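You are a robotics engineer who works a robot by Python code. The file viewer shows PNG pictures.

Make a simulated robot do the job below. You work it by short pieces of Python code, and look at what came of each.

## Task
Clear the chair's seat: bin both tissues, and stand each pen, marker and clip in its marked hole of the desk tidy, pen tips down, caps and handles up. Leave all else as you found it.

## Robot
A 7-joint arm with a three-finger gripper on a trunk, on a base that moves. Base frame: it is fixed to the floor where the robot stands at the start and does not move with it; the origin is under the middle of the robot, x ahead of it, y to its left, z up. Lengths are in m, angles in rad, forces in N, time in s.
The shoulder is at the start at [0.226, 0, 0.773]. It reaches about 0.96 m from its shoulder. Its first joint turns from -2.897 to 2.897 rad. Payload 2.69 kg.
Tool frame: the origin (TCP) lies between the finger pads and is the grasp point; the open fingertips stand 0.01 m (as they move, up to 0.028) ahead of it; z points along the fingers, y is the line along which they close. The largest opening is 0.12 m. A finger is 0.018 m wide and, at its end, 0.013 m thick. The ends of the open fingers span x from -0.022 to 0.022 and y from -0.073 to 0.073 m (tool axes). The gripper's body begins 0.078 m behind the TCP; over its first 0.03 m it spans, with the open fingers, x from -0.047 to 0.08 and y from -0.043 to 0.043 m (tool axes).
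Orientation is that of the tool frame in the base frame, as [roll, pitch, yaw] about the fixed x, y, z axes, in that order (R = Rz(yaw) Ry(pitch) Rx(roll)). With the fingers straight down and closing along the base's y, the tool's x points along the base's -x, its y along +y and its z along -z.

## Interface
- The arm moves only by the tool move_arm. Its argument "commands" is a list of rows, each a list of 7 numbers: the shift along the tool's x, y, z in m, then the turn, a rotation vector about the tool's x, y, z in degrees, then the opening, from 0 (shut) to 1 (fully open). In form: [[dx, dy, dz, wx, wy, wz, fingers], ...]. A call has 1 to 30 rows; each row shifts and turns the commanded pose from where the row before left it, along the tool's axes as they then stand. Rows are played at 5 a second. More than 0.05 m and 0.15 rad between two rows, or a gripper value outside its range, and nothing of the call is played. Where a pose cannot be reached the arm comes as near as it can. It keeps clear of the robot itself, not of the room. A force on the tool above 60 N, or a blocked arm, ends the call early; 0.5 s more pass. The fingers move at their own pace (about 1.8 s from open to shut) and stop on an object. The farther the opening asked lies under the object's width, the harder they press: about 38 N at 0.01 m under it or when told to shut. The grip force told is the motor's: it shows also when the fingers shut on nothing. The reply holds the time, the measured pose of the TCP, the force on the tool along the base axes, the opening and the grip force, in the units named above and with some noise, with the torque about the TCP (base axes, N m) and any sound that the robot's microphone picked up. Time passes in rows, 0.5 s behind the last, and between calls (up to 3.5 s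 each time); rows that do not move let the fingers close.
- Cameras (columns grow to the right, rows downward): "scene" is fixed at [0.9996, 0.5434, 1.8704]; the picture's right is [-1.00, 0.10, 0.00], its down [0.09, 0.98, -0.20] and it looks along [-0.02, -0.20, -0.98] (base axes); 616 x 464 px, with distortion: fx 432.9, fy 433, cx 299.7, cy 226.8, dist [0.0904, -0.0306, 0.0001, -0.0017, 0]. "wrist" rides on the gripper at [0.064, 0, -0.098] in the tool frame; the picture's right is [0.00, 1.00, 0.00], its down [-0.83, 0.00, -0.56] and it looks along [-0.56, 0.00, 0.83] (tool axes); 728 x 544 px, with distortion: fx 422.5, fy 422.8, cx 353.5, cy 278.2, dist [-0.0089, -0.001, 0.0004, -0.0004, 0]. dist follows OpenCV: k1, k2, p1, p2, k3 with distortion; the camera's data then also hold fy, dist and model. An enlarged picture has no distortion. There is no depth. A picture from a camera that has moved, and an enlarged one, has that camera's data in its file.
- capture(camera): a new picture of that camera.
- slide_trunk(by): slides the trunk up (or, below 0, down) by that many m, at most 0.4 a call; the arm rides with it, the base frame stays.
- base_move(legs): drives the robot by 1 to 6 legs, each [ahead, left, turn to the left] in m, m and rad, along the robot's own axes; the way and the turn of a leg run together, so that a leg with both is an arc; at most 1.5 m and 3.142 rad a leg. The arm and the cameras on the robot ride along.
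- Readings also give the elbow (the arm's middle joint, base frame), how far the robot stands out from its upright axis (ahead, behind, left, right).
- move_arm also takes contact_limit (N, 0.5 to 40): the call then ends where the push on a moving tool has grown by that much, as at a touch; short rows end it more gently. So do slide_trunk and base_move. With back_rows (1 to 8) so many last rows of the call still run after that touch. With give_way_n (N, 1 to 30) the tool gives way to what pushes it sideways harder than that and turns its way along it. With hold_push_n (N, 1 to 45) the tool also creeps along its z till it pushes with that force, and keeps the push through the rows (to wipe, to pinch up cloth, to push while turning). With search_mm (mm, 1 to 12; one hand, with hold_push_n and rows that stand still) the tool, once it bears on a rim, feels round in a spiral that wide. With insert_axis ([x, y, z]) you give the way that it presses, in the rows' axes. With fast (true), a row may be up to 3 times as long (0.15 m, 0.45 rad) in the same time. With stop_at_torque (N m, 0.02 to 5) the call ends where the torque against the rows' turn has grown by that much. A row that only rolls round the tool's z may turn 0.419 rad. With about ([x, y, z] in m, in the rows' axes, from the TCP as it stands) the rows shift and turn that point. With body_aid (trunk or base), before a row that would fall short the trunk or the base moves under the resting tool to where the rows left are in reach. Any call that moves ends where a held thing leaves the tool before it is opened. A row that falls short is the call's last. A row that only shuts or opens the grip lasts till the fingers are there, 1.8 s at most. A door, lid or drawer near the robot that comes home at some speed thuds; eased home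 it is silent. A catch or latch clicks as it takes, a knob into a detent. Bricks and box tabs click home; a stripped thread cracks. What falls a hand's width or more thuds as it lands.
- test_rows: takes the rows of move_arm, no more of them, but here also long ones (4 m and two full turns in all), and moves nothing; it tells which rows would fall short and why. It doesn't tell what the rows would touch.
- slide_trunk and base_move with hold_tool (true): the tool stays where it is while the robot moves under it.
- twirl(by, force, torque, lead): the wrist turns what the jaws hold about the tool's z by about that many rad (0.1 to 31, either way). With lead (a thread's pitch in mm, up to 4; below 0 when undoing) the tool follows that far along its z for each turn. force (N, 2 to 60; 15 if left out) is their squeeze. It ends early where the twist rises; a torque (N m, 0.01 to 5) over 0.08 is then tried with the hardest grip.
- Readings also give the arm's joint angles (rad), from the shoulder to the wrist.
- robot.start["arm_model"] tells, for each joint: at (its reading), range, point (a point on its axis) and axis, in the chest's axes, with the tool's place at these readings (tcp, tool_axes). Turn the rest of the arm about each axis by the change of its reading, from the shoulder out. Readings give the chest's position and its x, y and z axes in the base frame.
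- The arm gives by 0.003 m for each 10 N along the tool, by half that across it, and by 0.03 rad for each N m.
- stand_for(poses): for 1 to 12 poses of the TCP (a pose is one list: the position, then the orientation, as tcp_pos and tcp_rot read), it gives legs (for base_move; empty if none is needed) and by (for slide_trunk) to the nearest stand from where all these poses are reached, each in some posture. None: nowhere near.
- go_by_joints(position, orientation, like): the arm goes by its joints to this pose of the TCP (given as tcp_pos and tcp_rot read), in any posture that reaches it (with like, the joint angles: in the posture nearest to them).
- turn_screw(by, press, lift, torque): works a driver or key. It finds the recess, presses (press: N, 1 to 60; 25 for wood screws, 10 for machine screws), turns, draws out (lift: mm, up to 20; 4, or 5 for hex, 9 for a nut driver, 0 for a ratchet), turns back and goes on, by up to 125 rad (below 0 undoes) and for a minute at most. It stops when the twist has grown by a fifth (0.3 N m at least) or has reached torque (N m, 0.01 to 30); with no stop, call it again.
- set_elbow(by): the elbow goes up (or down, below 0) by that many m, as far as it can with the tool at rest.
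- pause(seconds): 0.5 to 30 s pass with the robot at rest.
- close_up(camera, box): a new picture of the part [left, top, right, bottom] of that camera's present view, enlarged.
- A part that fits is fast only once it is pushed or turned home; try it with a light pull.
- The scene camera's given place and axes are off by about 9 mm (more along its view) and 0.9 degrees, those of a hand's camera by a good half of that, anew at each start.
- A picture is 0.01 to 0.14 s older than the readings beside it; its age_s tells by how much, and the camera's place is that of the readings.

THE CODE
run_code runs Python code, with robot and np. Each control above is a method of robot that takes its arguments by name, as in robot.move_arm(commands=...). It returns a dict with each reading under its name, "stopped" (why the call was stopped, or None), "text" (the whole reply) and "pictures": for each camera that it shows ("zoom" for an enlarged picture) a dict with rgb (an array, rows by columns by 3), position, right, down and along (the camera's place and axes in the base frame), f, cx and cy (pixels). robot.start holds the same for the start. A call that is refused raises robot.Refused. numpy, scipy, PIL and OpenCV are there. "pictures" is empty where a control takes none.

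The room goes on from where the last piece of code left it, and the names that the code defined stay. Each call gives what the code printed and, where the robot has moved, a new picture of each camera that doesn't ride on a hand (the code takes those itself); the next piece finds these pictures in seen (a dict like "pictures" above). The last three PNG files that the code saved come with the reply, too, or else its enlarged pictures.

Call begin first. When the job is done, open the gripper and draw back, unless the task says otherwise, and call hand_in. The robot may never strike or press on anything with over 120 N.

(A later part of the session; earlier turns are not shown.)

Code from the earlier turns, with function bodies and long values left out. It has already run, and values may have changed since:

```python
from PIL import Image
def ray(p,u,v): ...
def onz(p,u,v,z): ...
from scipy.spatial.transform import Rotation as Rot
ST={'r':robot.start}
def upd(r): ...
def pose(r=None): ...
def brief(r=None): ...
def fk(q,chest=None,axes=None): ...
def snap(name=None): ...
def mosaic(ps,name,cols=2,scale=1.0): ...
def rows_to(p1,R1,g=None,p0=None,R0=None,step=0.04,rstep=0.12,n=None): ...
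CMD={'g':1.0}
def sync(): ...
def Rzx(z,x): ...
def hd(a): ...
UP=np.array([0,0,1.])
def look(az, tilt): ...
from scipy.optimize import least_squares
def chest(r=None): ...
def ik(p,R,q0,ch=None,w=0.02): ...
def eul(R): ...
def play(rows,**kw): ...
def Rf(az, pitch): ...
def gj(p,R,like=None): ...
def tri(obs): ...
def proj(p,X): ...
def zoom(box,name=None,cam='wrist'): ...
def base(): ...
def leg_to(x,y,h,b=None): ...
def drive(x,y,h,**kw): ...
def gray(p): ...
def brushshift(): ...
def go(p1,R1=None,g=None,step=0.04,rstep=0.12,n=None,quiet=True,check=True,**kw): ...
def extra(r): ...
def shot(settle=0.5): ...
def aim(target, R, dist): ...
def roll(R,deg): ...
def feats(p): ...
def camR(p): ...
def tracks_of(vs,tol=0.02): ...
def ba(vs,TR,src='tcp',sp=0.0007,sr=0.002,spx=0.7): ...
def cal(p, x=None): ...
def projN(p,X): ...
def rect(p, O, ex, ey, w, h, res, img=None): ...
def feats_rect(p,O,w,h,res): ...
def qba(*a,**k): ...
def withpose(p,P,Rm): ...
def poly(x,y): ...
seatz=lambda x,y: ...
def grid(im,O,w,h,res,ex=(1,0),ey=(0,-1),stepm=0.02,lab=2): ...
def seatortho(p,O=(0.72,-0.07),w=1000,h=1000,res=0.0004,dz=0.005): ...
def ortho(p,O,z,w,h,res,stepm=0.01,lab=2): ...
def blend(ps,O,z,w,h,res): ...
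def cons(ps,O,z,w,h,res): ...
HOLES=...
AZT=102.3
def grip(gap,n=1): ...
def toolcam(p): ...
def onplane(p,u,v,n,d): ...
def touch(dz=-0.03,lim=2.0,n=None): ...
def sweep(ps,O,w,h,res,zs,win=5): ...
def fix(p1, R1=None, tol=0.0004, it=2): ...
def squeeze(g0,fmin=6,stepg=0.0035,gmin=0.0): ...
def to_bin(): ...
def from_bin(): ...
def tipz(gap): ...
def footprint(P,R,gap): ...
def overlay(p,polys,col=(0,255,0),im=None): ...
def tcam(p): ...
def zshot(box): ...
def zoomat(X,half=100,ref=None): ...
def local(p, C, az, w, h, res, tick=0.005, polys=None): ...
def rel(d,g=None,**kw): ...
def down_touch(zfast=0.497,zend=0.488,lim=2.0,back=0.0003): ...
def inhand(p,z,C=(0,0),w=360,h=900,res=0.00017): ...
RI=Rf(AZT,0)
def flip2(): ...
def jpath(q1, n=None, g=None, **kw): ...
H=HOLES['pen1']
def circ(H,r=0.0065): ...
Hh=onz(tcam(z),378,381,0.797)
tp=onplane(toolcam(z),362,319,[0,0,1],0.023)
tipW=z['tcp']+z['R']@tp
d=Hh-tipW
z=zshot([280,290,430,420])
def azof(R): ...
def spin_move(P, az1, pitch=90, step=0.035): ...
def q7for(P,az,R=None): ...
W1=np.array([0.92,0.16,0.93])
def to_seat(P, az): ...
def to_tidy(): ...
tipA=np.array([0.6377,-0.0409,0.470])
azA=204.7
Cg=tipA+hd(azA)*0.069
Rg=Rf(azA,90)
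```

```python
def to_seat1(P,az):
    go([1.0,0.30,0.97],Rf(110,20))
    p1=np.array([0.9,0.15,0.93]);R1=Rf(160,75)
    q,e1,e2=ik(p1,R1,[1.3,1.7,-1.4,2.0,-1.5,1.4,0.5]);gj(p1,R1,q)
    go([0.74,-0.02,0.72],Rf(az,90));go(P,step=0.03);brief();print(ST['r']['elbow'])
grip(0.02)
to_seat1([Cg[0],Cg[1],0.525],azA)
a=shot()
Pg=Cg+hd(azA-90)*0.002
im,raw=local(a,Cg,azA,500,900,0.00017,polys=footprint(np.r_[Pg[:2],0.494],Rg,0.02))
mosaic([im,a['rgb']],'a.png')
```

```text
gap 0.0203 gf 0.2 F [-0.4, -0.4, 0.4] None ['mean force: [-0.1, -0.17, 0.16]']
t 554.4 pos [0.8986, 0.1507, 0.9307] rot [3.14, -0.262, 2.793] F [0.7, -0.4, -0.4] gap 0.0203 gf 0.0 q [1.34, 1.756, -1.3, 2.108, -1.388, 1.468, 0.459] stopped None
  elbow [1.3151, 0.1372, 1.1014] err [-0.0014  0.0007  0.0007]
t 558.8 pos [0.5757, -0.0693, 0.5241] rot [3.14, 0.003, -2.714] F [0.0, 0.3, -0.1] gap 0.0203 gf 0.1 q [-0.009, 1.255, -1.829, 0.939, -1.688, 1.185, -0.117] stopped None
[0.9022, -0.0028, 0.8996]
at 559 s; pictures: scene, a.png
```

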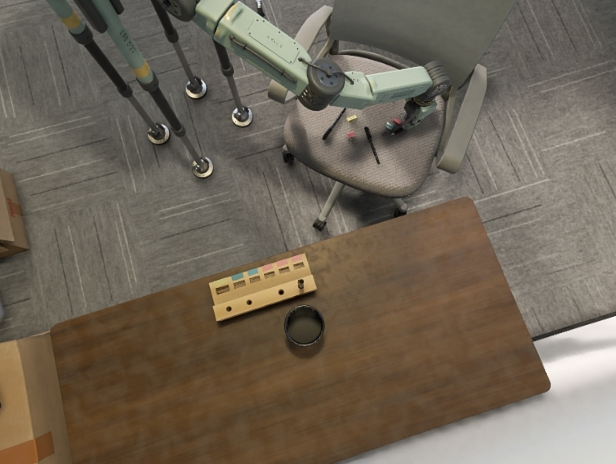

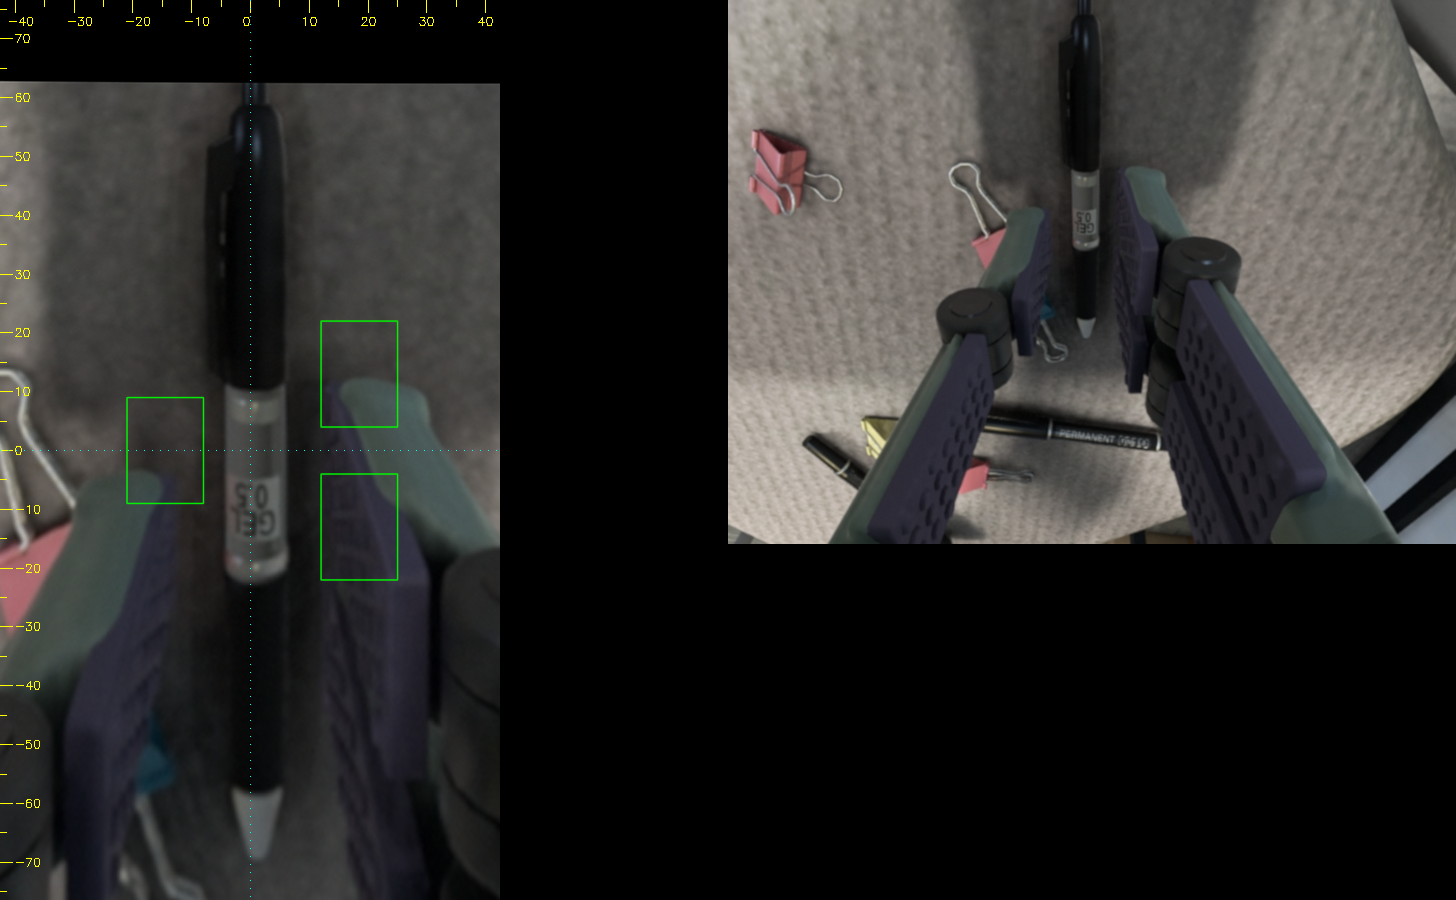

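```python
def nudge(P,R=None,axes=(0,1,2),**kw):
    # relative move so that the measured pose becomes P,R
    p,Rm=pose();d=np.zeros(3)
    for i in axes: d[i]=P[i]-p[i]
    R1=CMD['R'] if R is None else R@Rm.T@CMD['R']
    return go(CMD['p']+d,R1,**kw)
nudge(Pg,Rg,axes=(0,1))
ok=down_touch()
a=shot()
if ok:
    rel([0,0,0],g=0.015/0.12,n=2);grip(0.005,n=3)
    b=shot()
    rel([0,0,0.02],step=0.005);rel([0,0,0.06],step=0.015,quiet=False)
    c=shot()
    zt_=b['tcp'][2]-0.470;print('pen z in tool',zt_)
    mosaic([inhand(x,zt_,C=(-0.01,0)) for x in (a,b,c)],'a.png',cols=3);Image.fromarray(c['rgb']).save('b.png')
```

```text
touch [0.5731, -0.0706, 0.4927] ['mean force: [0.16, -0.02, 0.44]']
['mean force: [0.31, -0.18, 0.23]']
gap 0.0113 gf 20.9 F [0.9, -0.4, 0.0] None ['mean force: [-0.18, 0.02, 0.07]']
t 570.7 pos [0.5732, -0.0673, 0.5725] rot [-3.14, 0.0, -2.708] F [0.5, 0.3, -0.3] gap 0.0113 gf 21.3 q [0.038, 1.33, -1.812, 1.042, -1.663, 1.244, -0.089] stopped None
  err [ 0.0001  0.0033 -0.0005] [-0.0024 -0.     -0.    ] elbow [0.9049, 0.015, 0.9263]
pen z in tool 0.022800000000000042
at 571 s; pictures: scene, a.png, b.png
```

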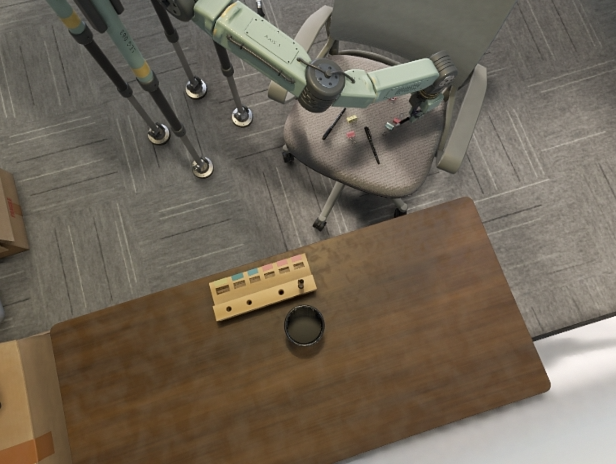

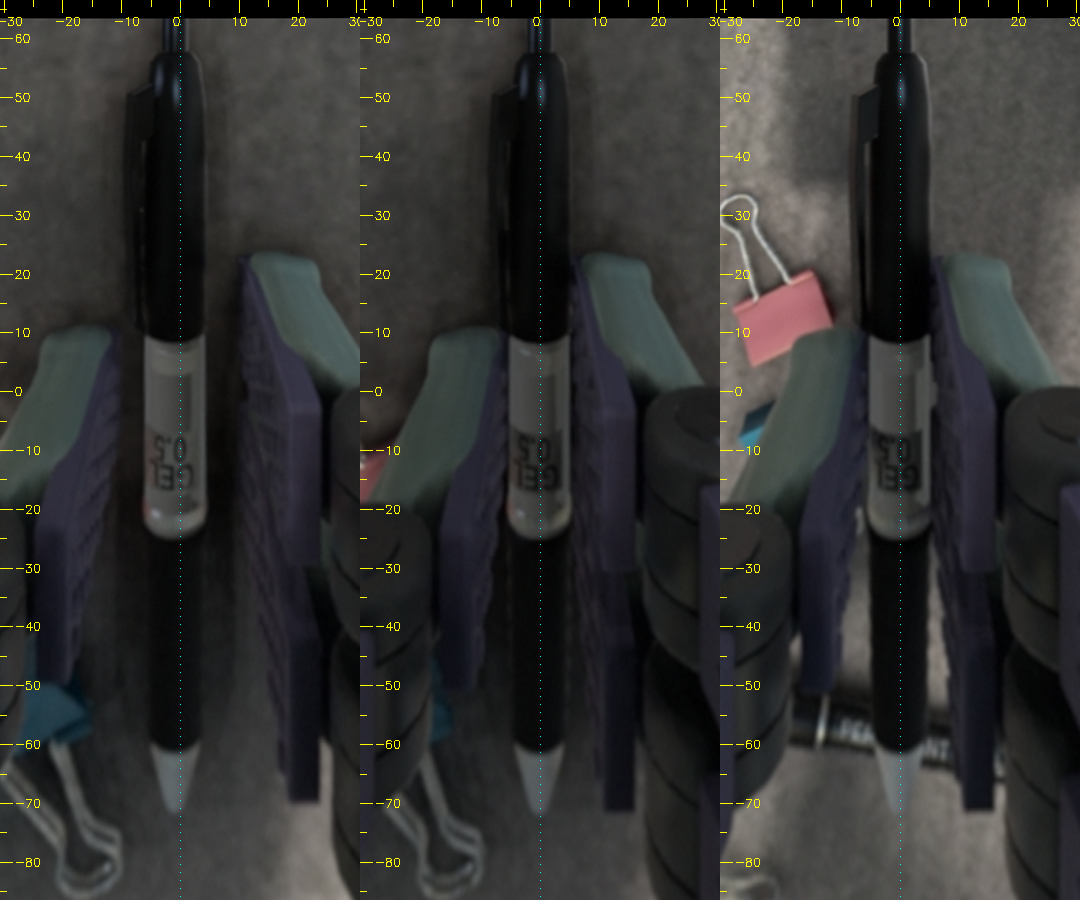

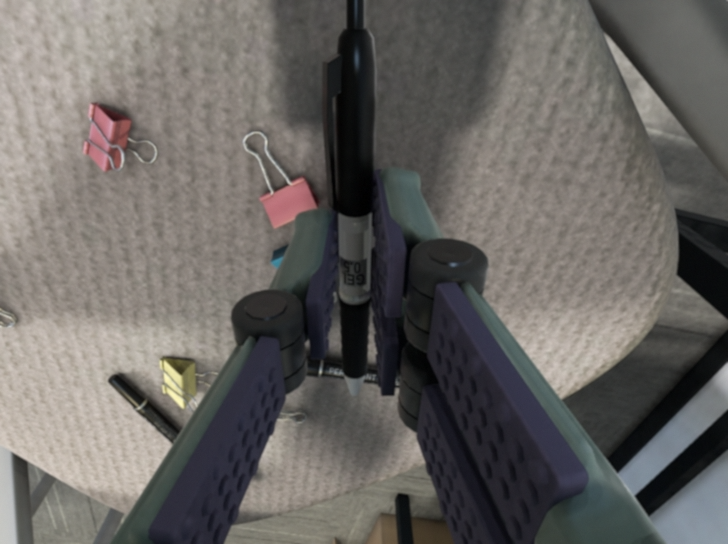

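```python
def flip_inplane():
    c,A=chest();qa=np.array([1.55,1.45,-1.6,2.15,0,0.5,-1.5]);P,R,_,_=fk(qa,c,A);R=Rot.from_matrix(R).as_matrix()
    go(P,R,step=0.035)
    for i in range(4):
        q=np.array(ST['r']['joint angles'])
        if abs(q[4])<0.1: break
        c,A=chest();p,R=pose()
        s=least_squares(lambda x:np.r_[(fk(x,c,A)[0]-p)*5,Rot.from_matrix(fk(x,c,A)[1]@R.T).as_rotvec(),x[4]],q)
        dz=fk(s.x,c,A)[2][3][2]-fk(q,c,A)[2][3][2]
        r=upd(robot.set_elbow(by=float(dz)));sync()
    brief()
    q=np.array(ST['r']['joint angles']);q1=q.copy();q1[5]=-0.6
    jpath(q1,n=8)
    assert ST['r']['joint angles'][5]<-0.3
go([0.72,-0.02,0.72],step=0.035);go([0.85,0.08,0.88],Rf(195,70))
flip_inplane()
go([1.02,0.36,0.97],RI,quiet=False)
tipT=np.array([-0.072,0,0.0228])
def hover(H,tipT,R=None,h=0.008,r=0.0065):
    R=RI if R is None else R
    go(H+[0,0,0.03]-R@tipT,R,step=0.02)
    go(H+[0,0,h]-R@tipT,R,step=0.01)
    a=shot();z=zoomat(H,75)
    mosaic([overlay(tcam(a),[circ(x) for x in HOLES.values()]),overlay(tcam(z),[circ(H,r)])],'a.png')
    print('pred hole px',proj(tcam(z),H),'pred tip px',proj(toolcam(z),tipT));brief()
    return a,z
H=HOLES['pen2'];a,z=hover(H,tipT)
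```

```text
t 574.9 pos [0.8503, 0.0847, 0.8801] rot [-3.138, -0.351, -2.876] F [-0.4, 0.6, -0.5] gap 0.0113 gf 21.3 q [1.244, 1.658, -1.372, 2.152, -1.37, 1.337, -0.04] stopped None
  err [0.0003 0.0047 0.0001] [-0.0038  0.001   0.005 ] elbow [1.2847, 0.1535, 1.053]
t 577.7 pos [0.8122, 0.0911, 1.0011] rot [-1.029, -1.387, 1.433] F [-1.0, 0.0, -0.4] gap 0.0113 gf 21.3 q [1.433, 0.805, -1.194, 2.135, -1.072, 0.873, -0.637] stopped None
  err [ 0.0008  0.0042 -0.0014] [-0.0045  0.0001  0.0004] elbow [1.2991, 0.0485, 0.7786]
t 579.5 pos [0.8124, 0.0907, 1.0015] rot [-1.032, -1.388, 1.436] F [-0.2, -0.6, -0.1] gap 0.0113 gf 21.2 q [1.55, 1.424, -1.609, 2.136, -0.035, 0.515, -1.485] stopped None
t 583.2 pos [0.8494, 0.3344, 0.9751] rot [-1.677, -1.372, 0.961] F [-0.5, -0.4, 0.0] gap 0.0113 gf 21.1 q [1.548, 1.428, -1.609, 2.136, -0.04, -0.604, -1.482] stopped None
  elbow [1.3797, 0.1028, 0.9713] []
t 584.9 pos [1.0183, 0.3598, 0.969] rot [-2.279, -1.566, 0.927] F [-0.3, -0.1, 0.5] gap 0.0113 gf 20.9 q [1.709, 1.449, -1.681, 2.332, -0.159, -1.281, -1.573] stopped None
  err [-0.0017 -0.0002 -0.001 ] [-0.0038  0.0029  0.0041] elbow [1.4253, 0.0744, 0.9735]
pred hole px [365.5515 272.3491] pred tip px [352.4833 205.5508]
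t 587.9 pos [1.0429, 0.4519, 0.8762] rot [-2.24, -1.564, 0.888] F [0.6, -0.2, -0.2] gap 0.0113 gf 21.3 q [1.696, 1.323, -1.805, 1.998, -0.384, -1.002, -1.447] stopped None
at 588 s; pictures: scene, a.png
```

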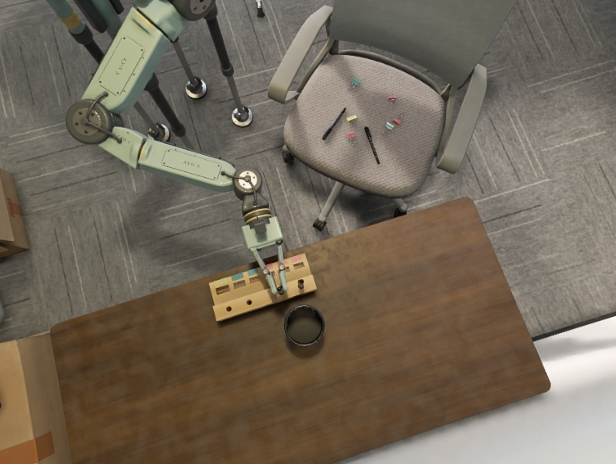

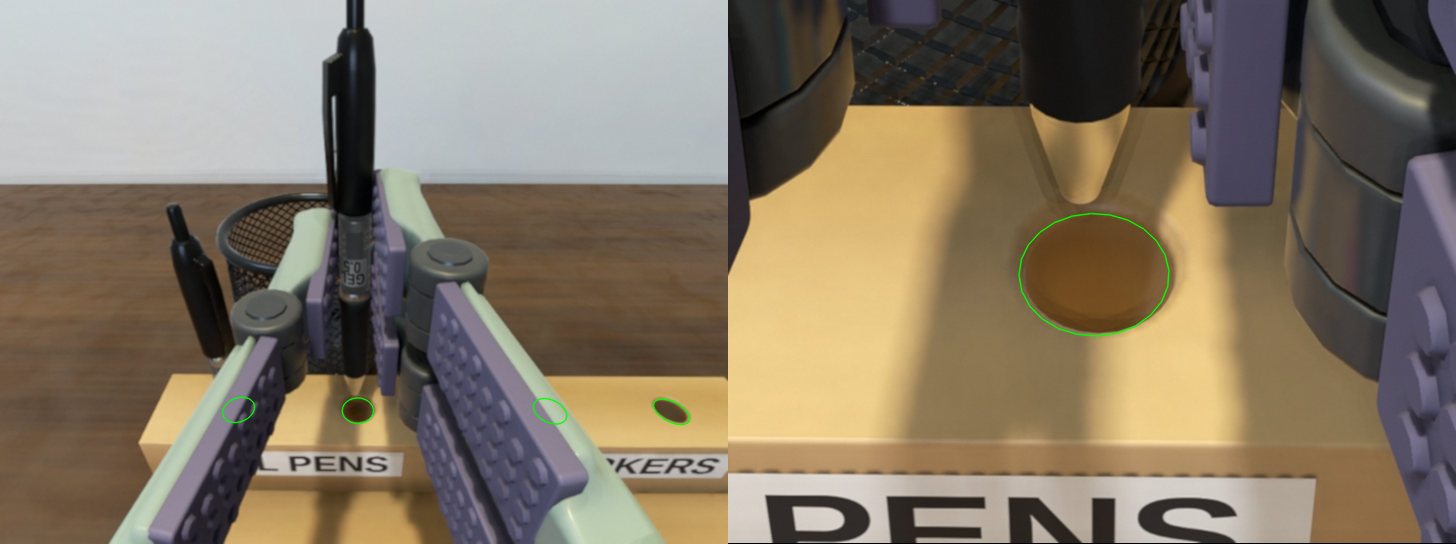

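```python
def align(z,hpx,tpx,zt,zh):
    Hh=onz(tcam(z),*hpx,zh);tp=onplane(toolcam(z),*tpx,[0,0,1],zt);d=Hh-(z['tcp']+z['R']@tp);print('hole',Hh,'tip',tp,'d',d)
    rel([d[0],d[1],0]);return d
def retreat(gap=0.032,back=0.05):
    grip(gap,n=3);b=shot(1.0)
    rel(-hd(AZT)*back,step=0.01);rel(-hd(AZT)*0.03+UP*0.05);return b,shot()
d=align(z,(370,268),(351,202),0.0228,0.797)
rel([0,0,d[2]-0.012],step=0.003,contact_limit=2.5)
z1=zoomat(H,75)
if not ST['r']['stopped']: rel([0,0,-0.033],step=0.003,contact_limit=2.5,quiet=False)
z2=zoomat(H,75)
if pose()[0][2]<0.83:
    b,c=retreat();mosaic([z1,z2,b,c],'a.png')
else: mosaic([z1,z2],'a.png')
```

```text
hole [1.0393 0.4733 0.797 ] tip [-0.0716 -0.0001  0.0228] d [ 0.0018 -0.0004 -0.0075]
t 592.8 pos [1.0442, 0.4523, 0.8248] rot [-2.259, -1.564, 0.906] F [1.1, 0.1, 0.6] gap 0.0113 gf 20.7 q [1.702, 1.236, -1.874, 1.93, -0.522, -0.97, -1.388] stopped None
  err [-0.0014  0.0022  0.0003] [-0.0053  0.0042  0.0031] elbow [1.4104, 0.0566, 0.8926]
gap 0.0325 gf 0.1 F [0.5, 0.0, 0.6] None ['mean force: [0.06, -0.01, -0.11]']
at 598 s; pictures: scene, a.png
```

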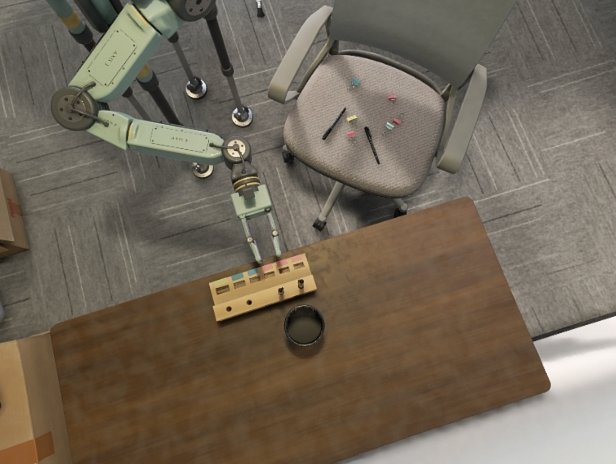

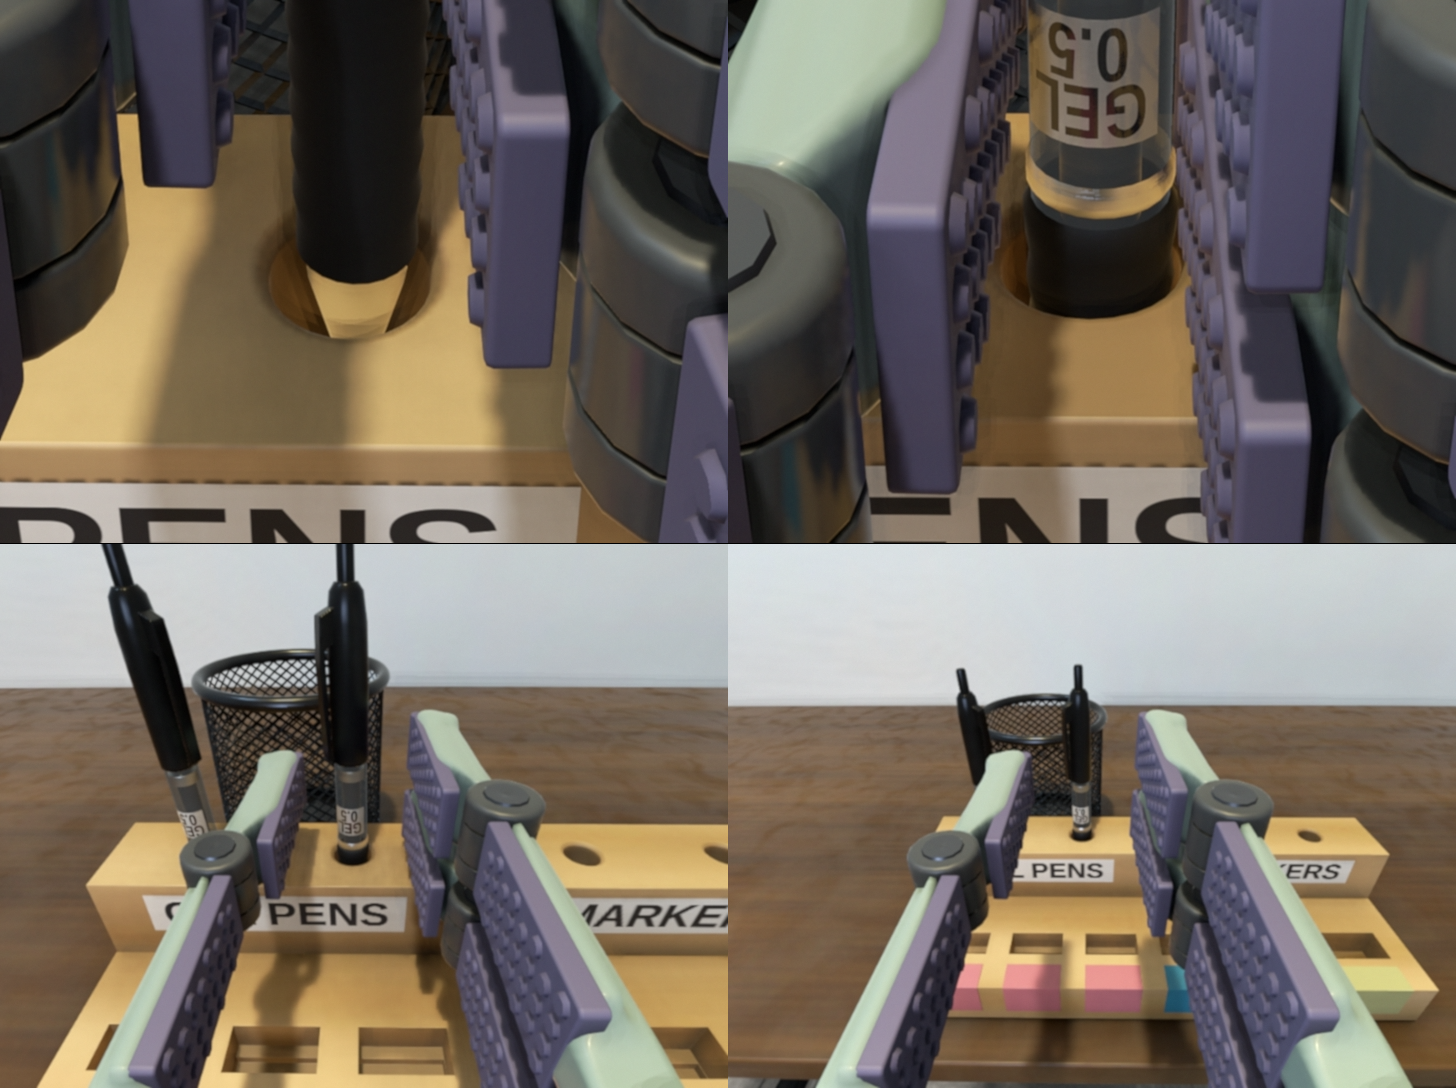

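```python
tail=np.array([0.6885,0.058,0.4697]);azM=281.8
Cg=tail+hd(azM)*0.066;Rg=Rf(azM,90)
grip(0.03)
to_seat([Cg[0],Cg[1],0.525],azM)
a=shot()
im,raw=local(a,Cg,azM,500,900,0.00017,polys=footprint(np.r_[Cg[:2],0.494],Rg,0.03))
mosaic([im,a['rgb']],'a.png')
```

```text
gap 0.0301 gf 0.0 F [0.8, 0.6, -0.2] None ['mean force: [-0.19, -0.01, -0.08]']
q [ 0.4006  1.3686 -2.0522  1.4787  1.3904 -1.0814  1.8368] az -78.19999999999999
t 613.5 pos [0.7027, -0.0076, 0.5267] rot [-3.14, -0.001, -1.363] F [0.6, -0.7, -0.1] gap 0.0301 gf 0.1 q [0.365, 1.44, -2.124, 1.48, 1.473, -1.014, 1.843] stopped None
[0.9881, 0.1025, 0.9568]
at 614 s; pictures: scene, a.png
```

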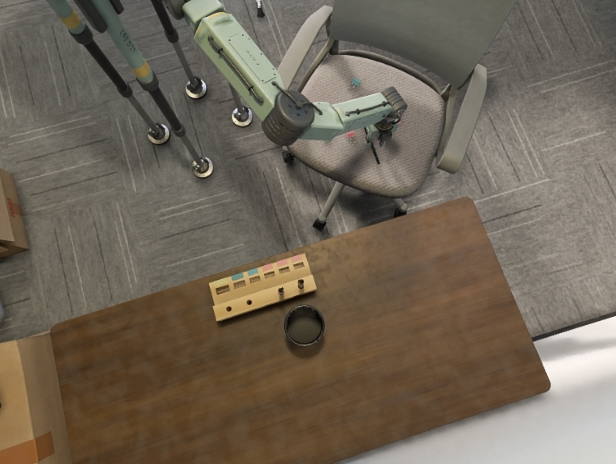

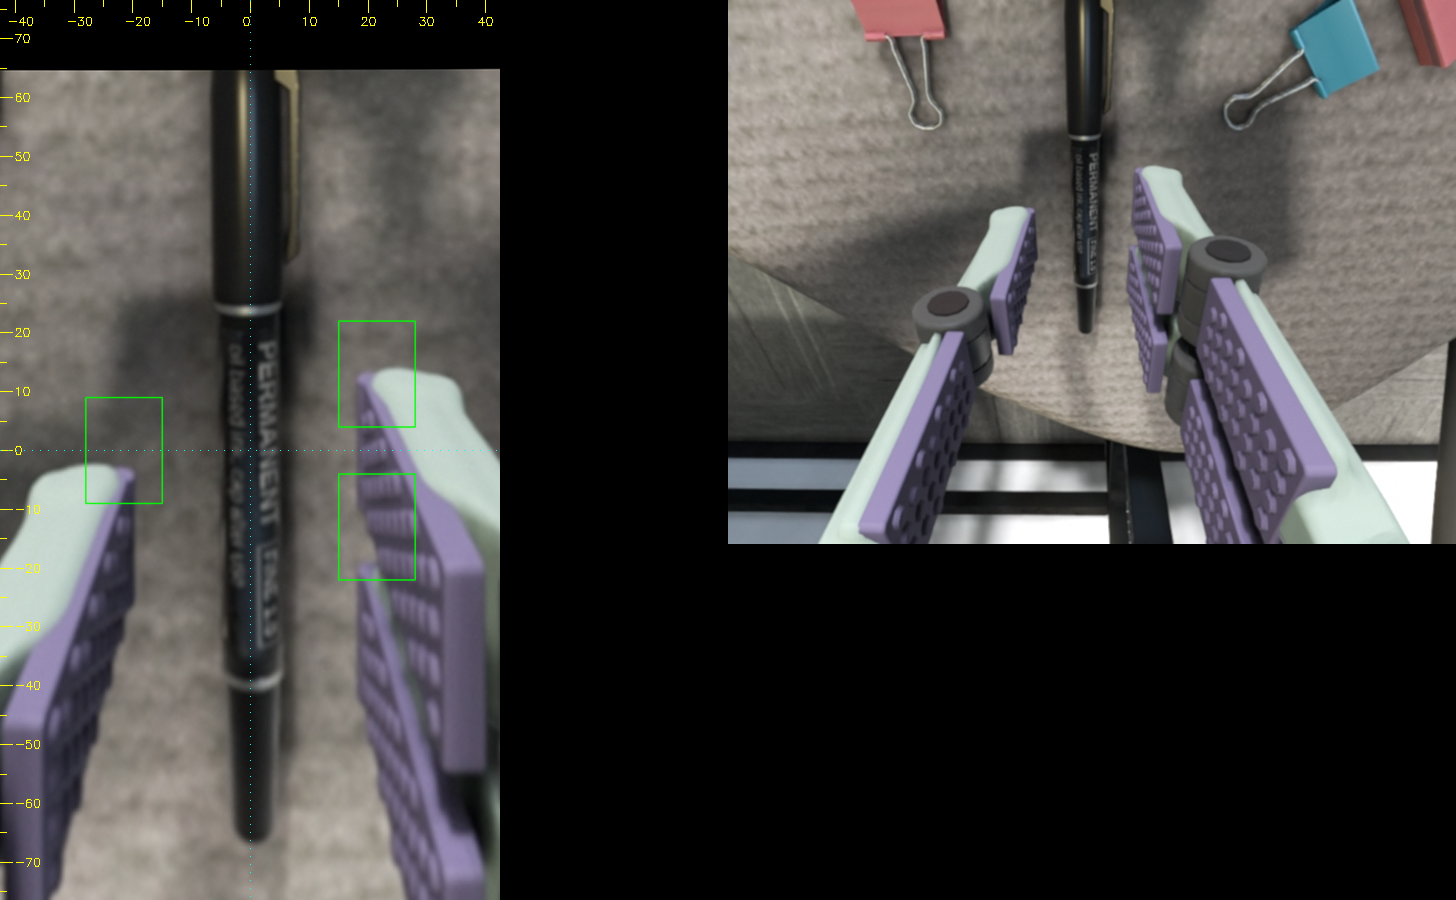

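```python
a0=a
nudge(Cg-hd(azM)*0.002,Rf(azM+0.5,90),axes=(0,1))
ok=down_touch()
a=shot()
if ok:
    rel([0,0,0],g=0.015/0.12,n=3);grip(0.0045,n=3)
    b=shot()
    rel([0,0,0.02],step=0.005);rel([0,0,0.06],step=0.015,quiet=False)
    c=shot()
    zt_=b['tcp'][2]-0.470;print('pen z in tool',zt_)
    mosaic([inhand(x,zt_,C=(-0.01,0)) for x in (a,b,c)],'a.png',cols=3);Image.fromarray(c['rgb']).save('b.png')
```

```text
touch [0.7001, -0.0052, 0.4915] ['mean force: [0.42, -0.05, -0.13]']
['mean force: [0.1, 0.1, 0.23]']
gap 0.0106 gf 20.9 F [-0.6, -0.3, -0.3] None ['mean force: [-0.14, -0.17, 0.2]']
t 625.3 pos [0.7, -0.0048, 0.5727] rot [-3.141, 0.001, -1.355] F [-0.3, -0.3, 0.8] gap 0.0106 gf 21.4 q [0.408, 1.499, -2.056, 1.562, 1.494, -1.087, 1.845] stopped None
  err [-0.0001  0.0004  0.0009] [-0.0002  0.001   0.    ] elbow [0.9962, 0.1133, 0.978]
pen z in tool 0.02140000000000003
at 626 s; pictures: scene, a.png, b.png
```

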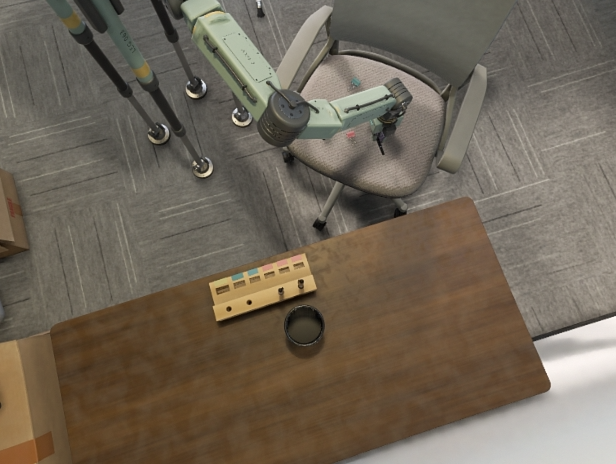

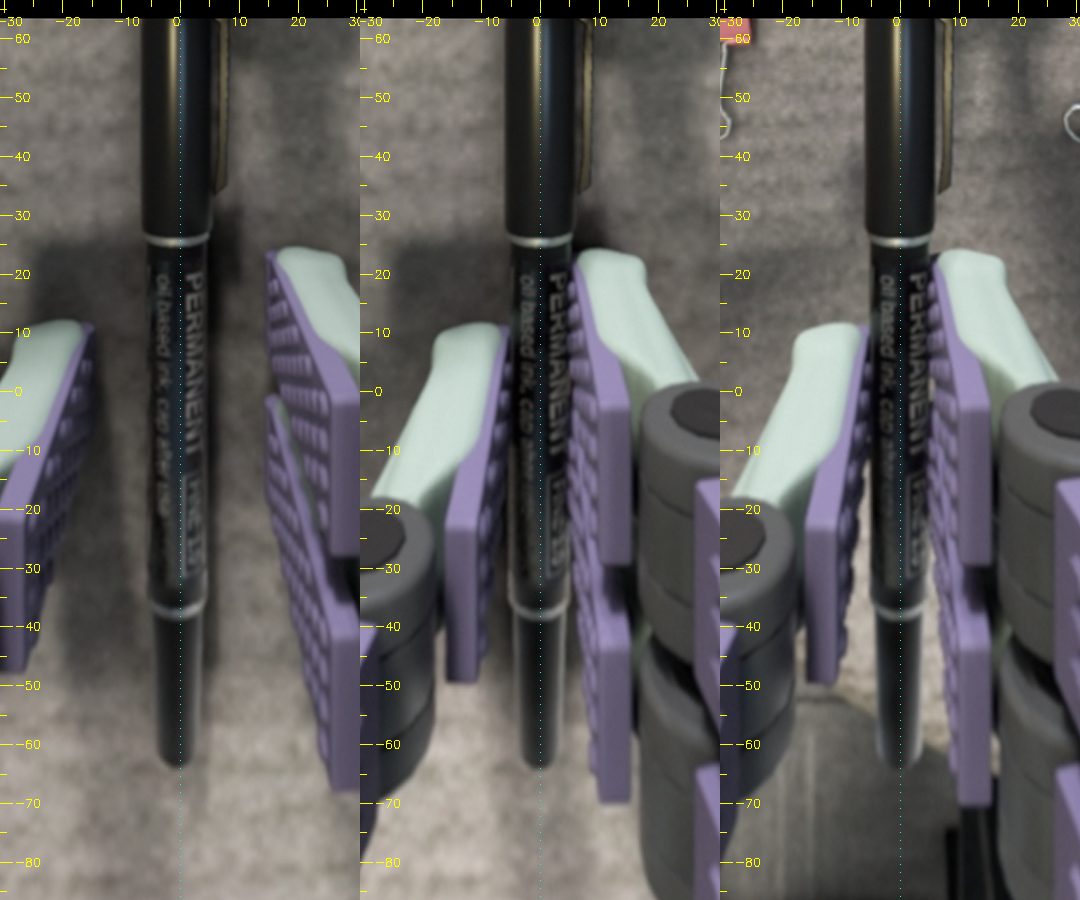

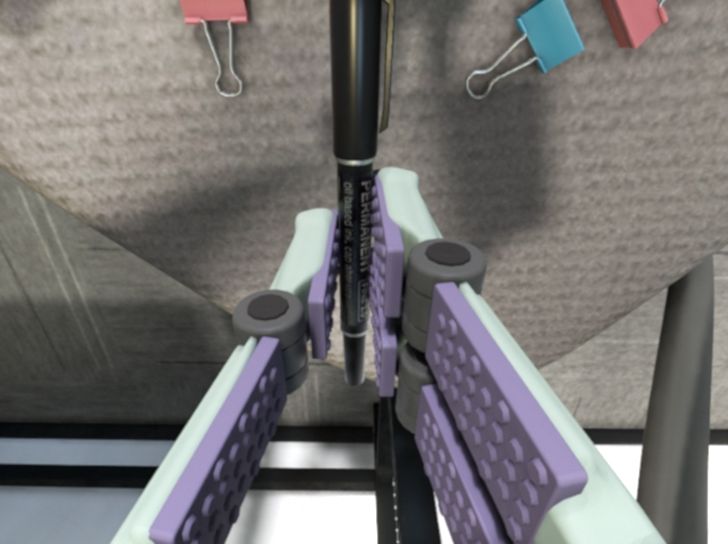

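```python
to_tidy()
go([1.10,0.38,0.96],RI)
tipT=np.array([-0.0625,0,0.0228]);H=HOLES['mk1'];a,z=hover(H,tipT,r=0.006)
print('near edge px',proj(toolcam(z),tipT-[0,0,0.003]))
```

```text
t 637.1 pos [1.0026, 0.3021, 0.9688] rot [-3.133, -1.223, 1.909] F [0.0, 0.2, -1.0] gap 0.0106 gf 19.9 q [1.733, 1.504, -1.447, 2.457, 0.457, -1.314, -1.808] stopped None
[1.4379, 0.0663, 1.0018]
pred hole px [365.7979 274.5466] pred tip px [371.83   225.6277]
t 641.5 pos [1.1222, 0.468, 0.8653] rot [-2.129, -1.568, 0.77] F [-0.3, 0.7, -1.2] gap 0.0106 gf 20.9 q [1.908, 1.14, -1.71, 1.962, -0.4, -0.731, -1.634] stopped None
near edge px [371.6137 253.6582]
at 641 s; pictures: scene, a.png
```

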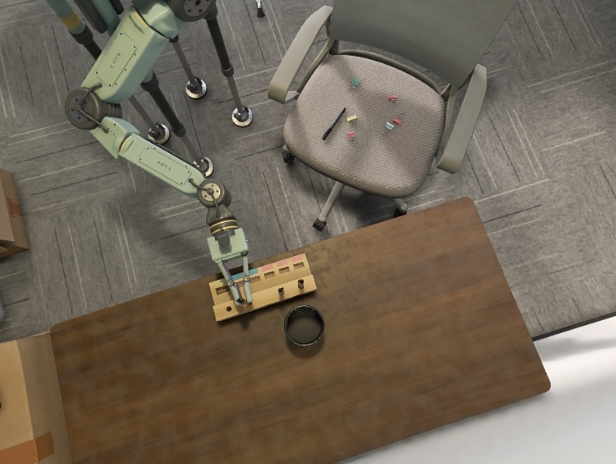

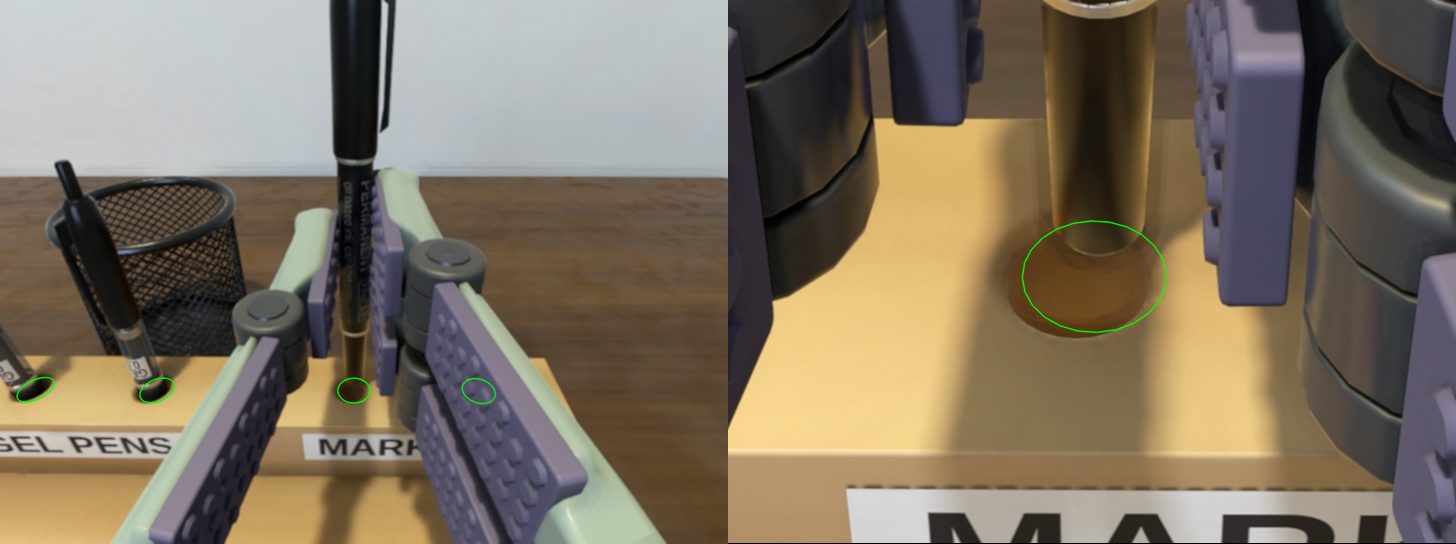

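```python
d=align(z,(354,275),(371,226),0.0228,0.797)
rel([0,0,d[2]-0.012],step=0.003,contact_limit=2.5)
z1=zoomat(H,75)
if not ST['r']['stopped']: rel([0,0,-0.0255],step=0.003,contact_limit=2.5,quiet=False)
z2=zoomat(H,75)
if pose()[0][2]<0.826:
    b,c=retreat();mosaic([z1,z2,b,c],'a.png')
else: mosaic([z1,z2],'a.png')
```

```text
hole [1.1159 0.4897 0.797 ] tip [-0.0625 -0.0001  0.0228] d [-0.0014 -0.0004 -0.0057]
t 645.9 pos [1.1204, 0.4665, 0.8241] rot [-2.067, -1.568, 0.709] F [0.5, 0.5, -0.3] gap 0.0106 gf 20.8 q [1.918, 1.049, -1.751, 1.906, -0.525, -0.686, -1.597] stopped None
  err [ 0.0001 -0.0008 -0.0002] [-0.0018  0.0021 -0.0019] elbow [1.4339, -0.0107, 0.8375]
gap 0.0319 gf 0.1 F [0.1, -0.8, 0.0] None ['mean force: [0.05, 0.08, 0.08]']
at 651 s; pictures: scene, a.png
```

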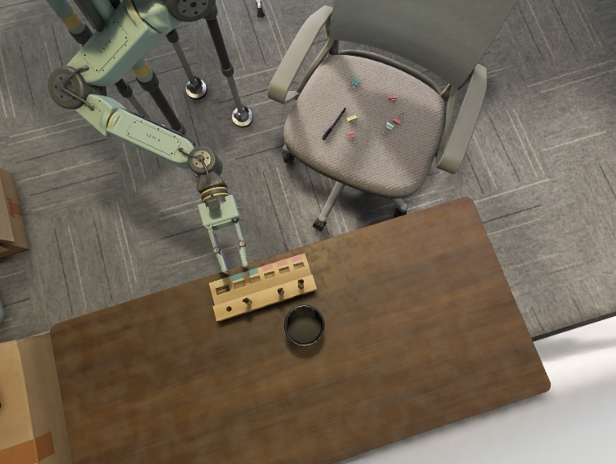

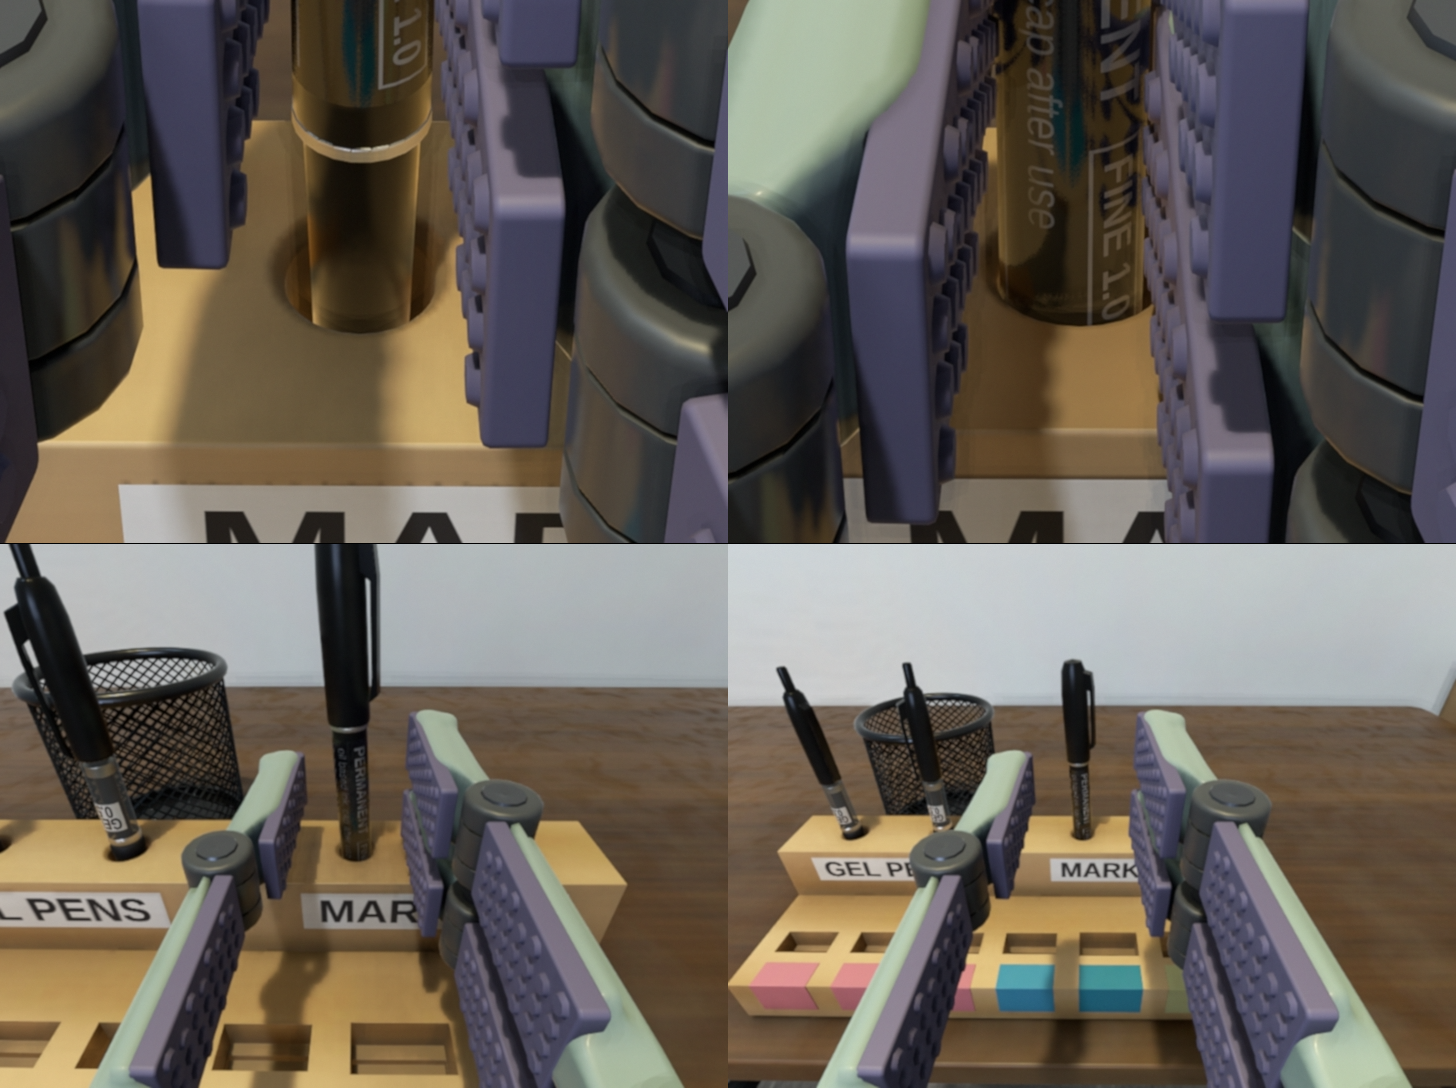

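```python
tail=np.array([0.7798,-0.1532,0.4697]);azM=50.6
Cg=tail+hd(azM)*0.064;Rg=Rf(azM,90)
grip(0.05)
to_seat([Cg[0]+0.03*hd(azM)[0]-0.04*hd(azM-90)[0],Cg[1]+0.03*hd(azM)[1]-0.04*hd(azM-90)[1],0.55],azM)
m1=shot()
go(np.r_[(Cg+0.03*hd(azM)+0.04*hd(azM-90))[:2],0.55]);m2=shot()
go(np.r_[(Cg+0.02*hd(azM))[:2],0.535]);m3=shot()
mosaic([local(m,Cg,azM,400,900,0.00018)[0] for m in (m1,m3,m2)],'a.png',cols=3)
print([tcam(m)['position']-Cg for m in (m1,m3,m2)])
```

```text
gap 0.0498 gf 0.1 F [-0.3, 0.1, 0.0] None ['mean force: [0.19, 0.07, 0.13]']
q [ 0.5796  1.4691 -2.1537  1.9399  1.233  -1.0771 -0.1079] az 50.6
t 661.4 pos [0.8072, -0.0544, 0.5525] rot [-3.138, -0.001, 0.879] F [-0.7, -0.4, 0.3] gap 0.0498 gf 0.1 q [0.614, 1.429, -2.108, 1.948, 1.211, -1.14, -0.129] stopped None
[1.0669, 0.14, 0.9499]
[array([0.0278, 0.0979, 0.1776]), array([0.0524, 0.0636, 0.1623]), array([0.0907, 0.048 , 0.1768])]
at 665 s; pictures: scene, a.png
```

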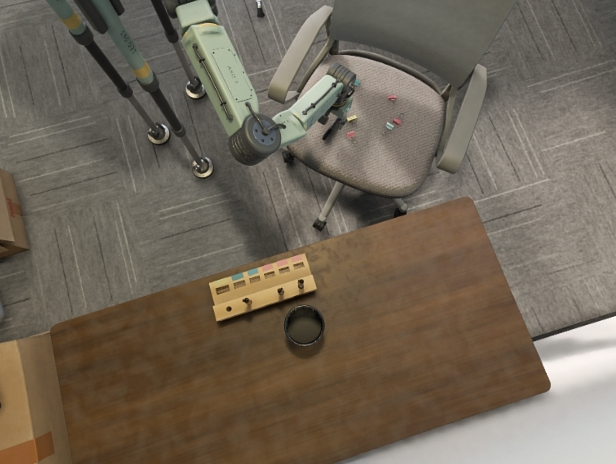

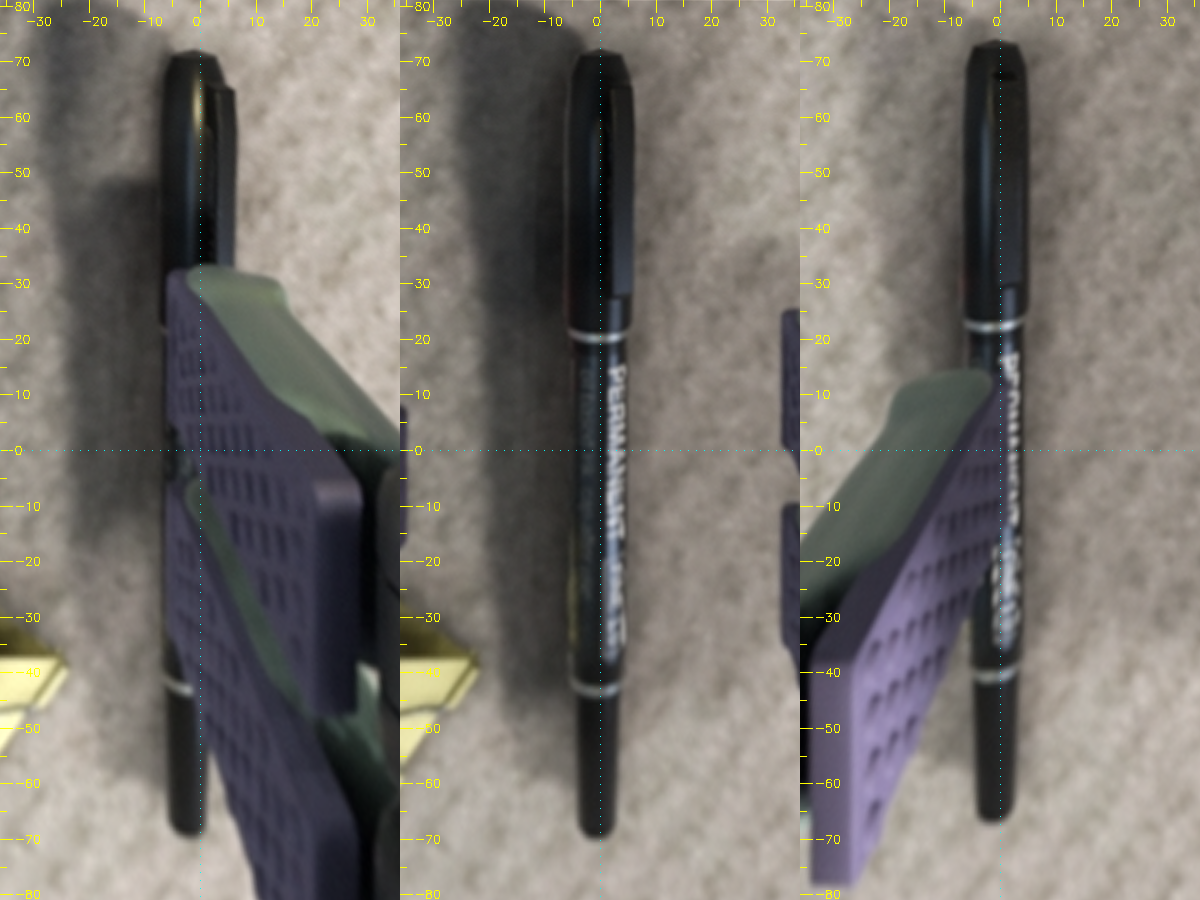

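```python
grip(0.03)
nudge(Cg-hd(azM)*0.005-hd(azM-90)*0.0004,Rf(azM-0.3,90),axes=(0,1))
ok=down_touch()
a=shot()
if ok:
    rel([0,0,0],g=0.015/0.12,n=3);grip(0.0045,n=3)
    b=shot()
    rel([0,0,0.02],step=0.005);rel([0,0,0.06],step=0.015,quiet=False)
    c=shot()
    zt_=0.0228
    mosaic([inhand(x,zt_,C=(-0.01,0)) for x in (a,b,c)],'a.png',cols=3)
```

```text
gap 0.0295 gf 0.4 F [-0.2, 0.4, -0.2] None ['mean force: [0.06, -0.2, 0.01]']
touch [0.8184, -0.1049, 0.4928] ['mean force: [0.41, -0.07, -0.16]']
['mean force: [-0.1, -0.17, 0.28]']
gap 0.0106 gf 16.8 F [0.4, 0.4, -0.3] None ['mean force: [-0.1, 0.32, 0.23]']
t 677.0 pos [0.8177, -0.1049, 0.5723] rot [-3.141, -0.005, 0.88] F [-0.9, -0.2, -1.0] gap 0.0106 gf 16.8 q [0.564, 1.431, -2.072, 2.063, 1.19, -1.213, 0.024] stopped None
  err [-0.0007  0.     -0.0008] [-0.      0.0016  0.    ] elbow [1.0459, 0.1357, 0.9478]
at 678 s; pictures: scene, a.png
```

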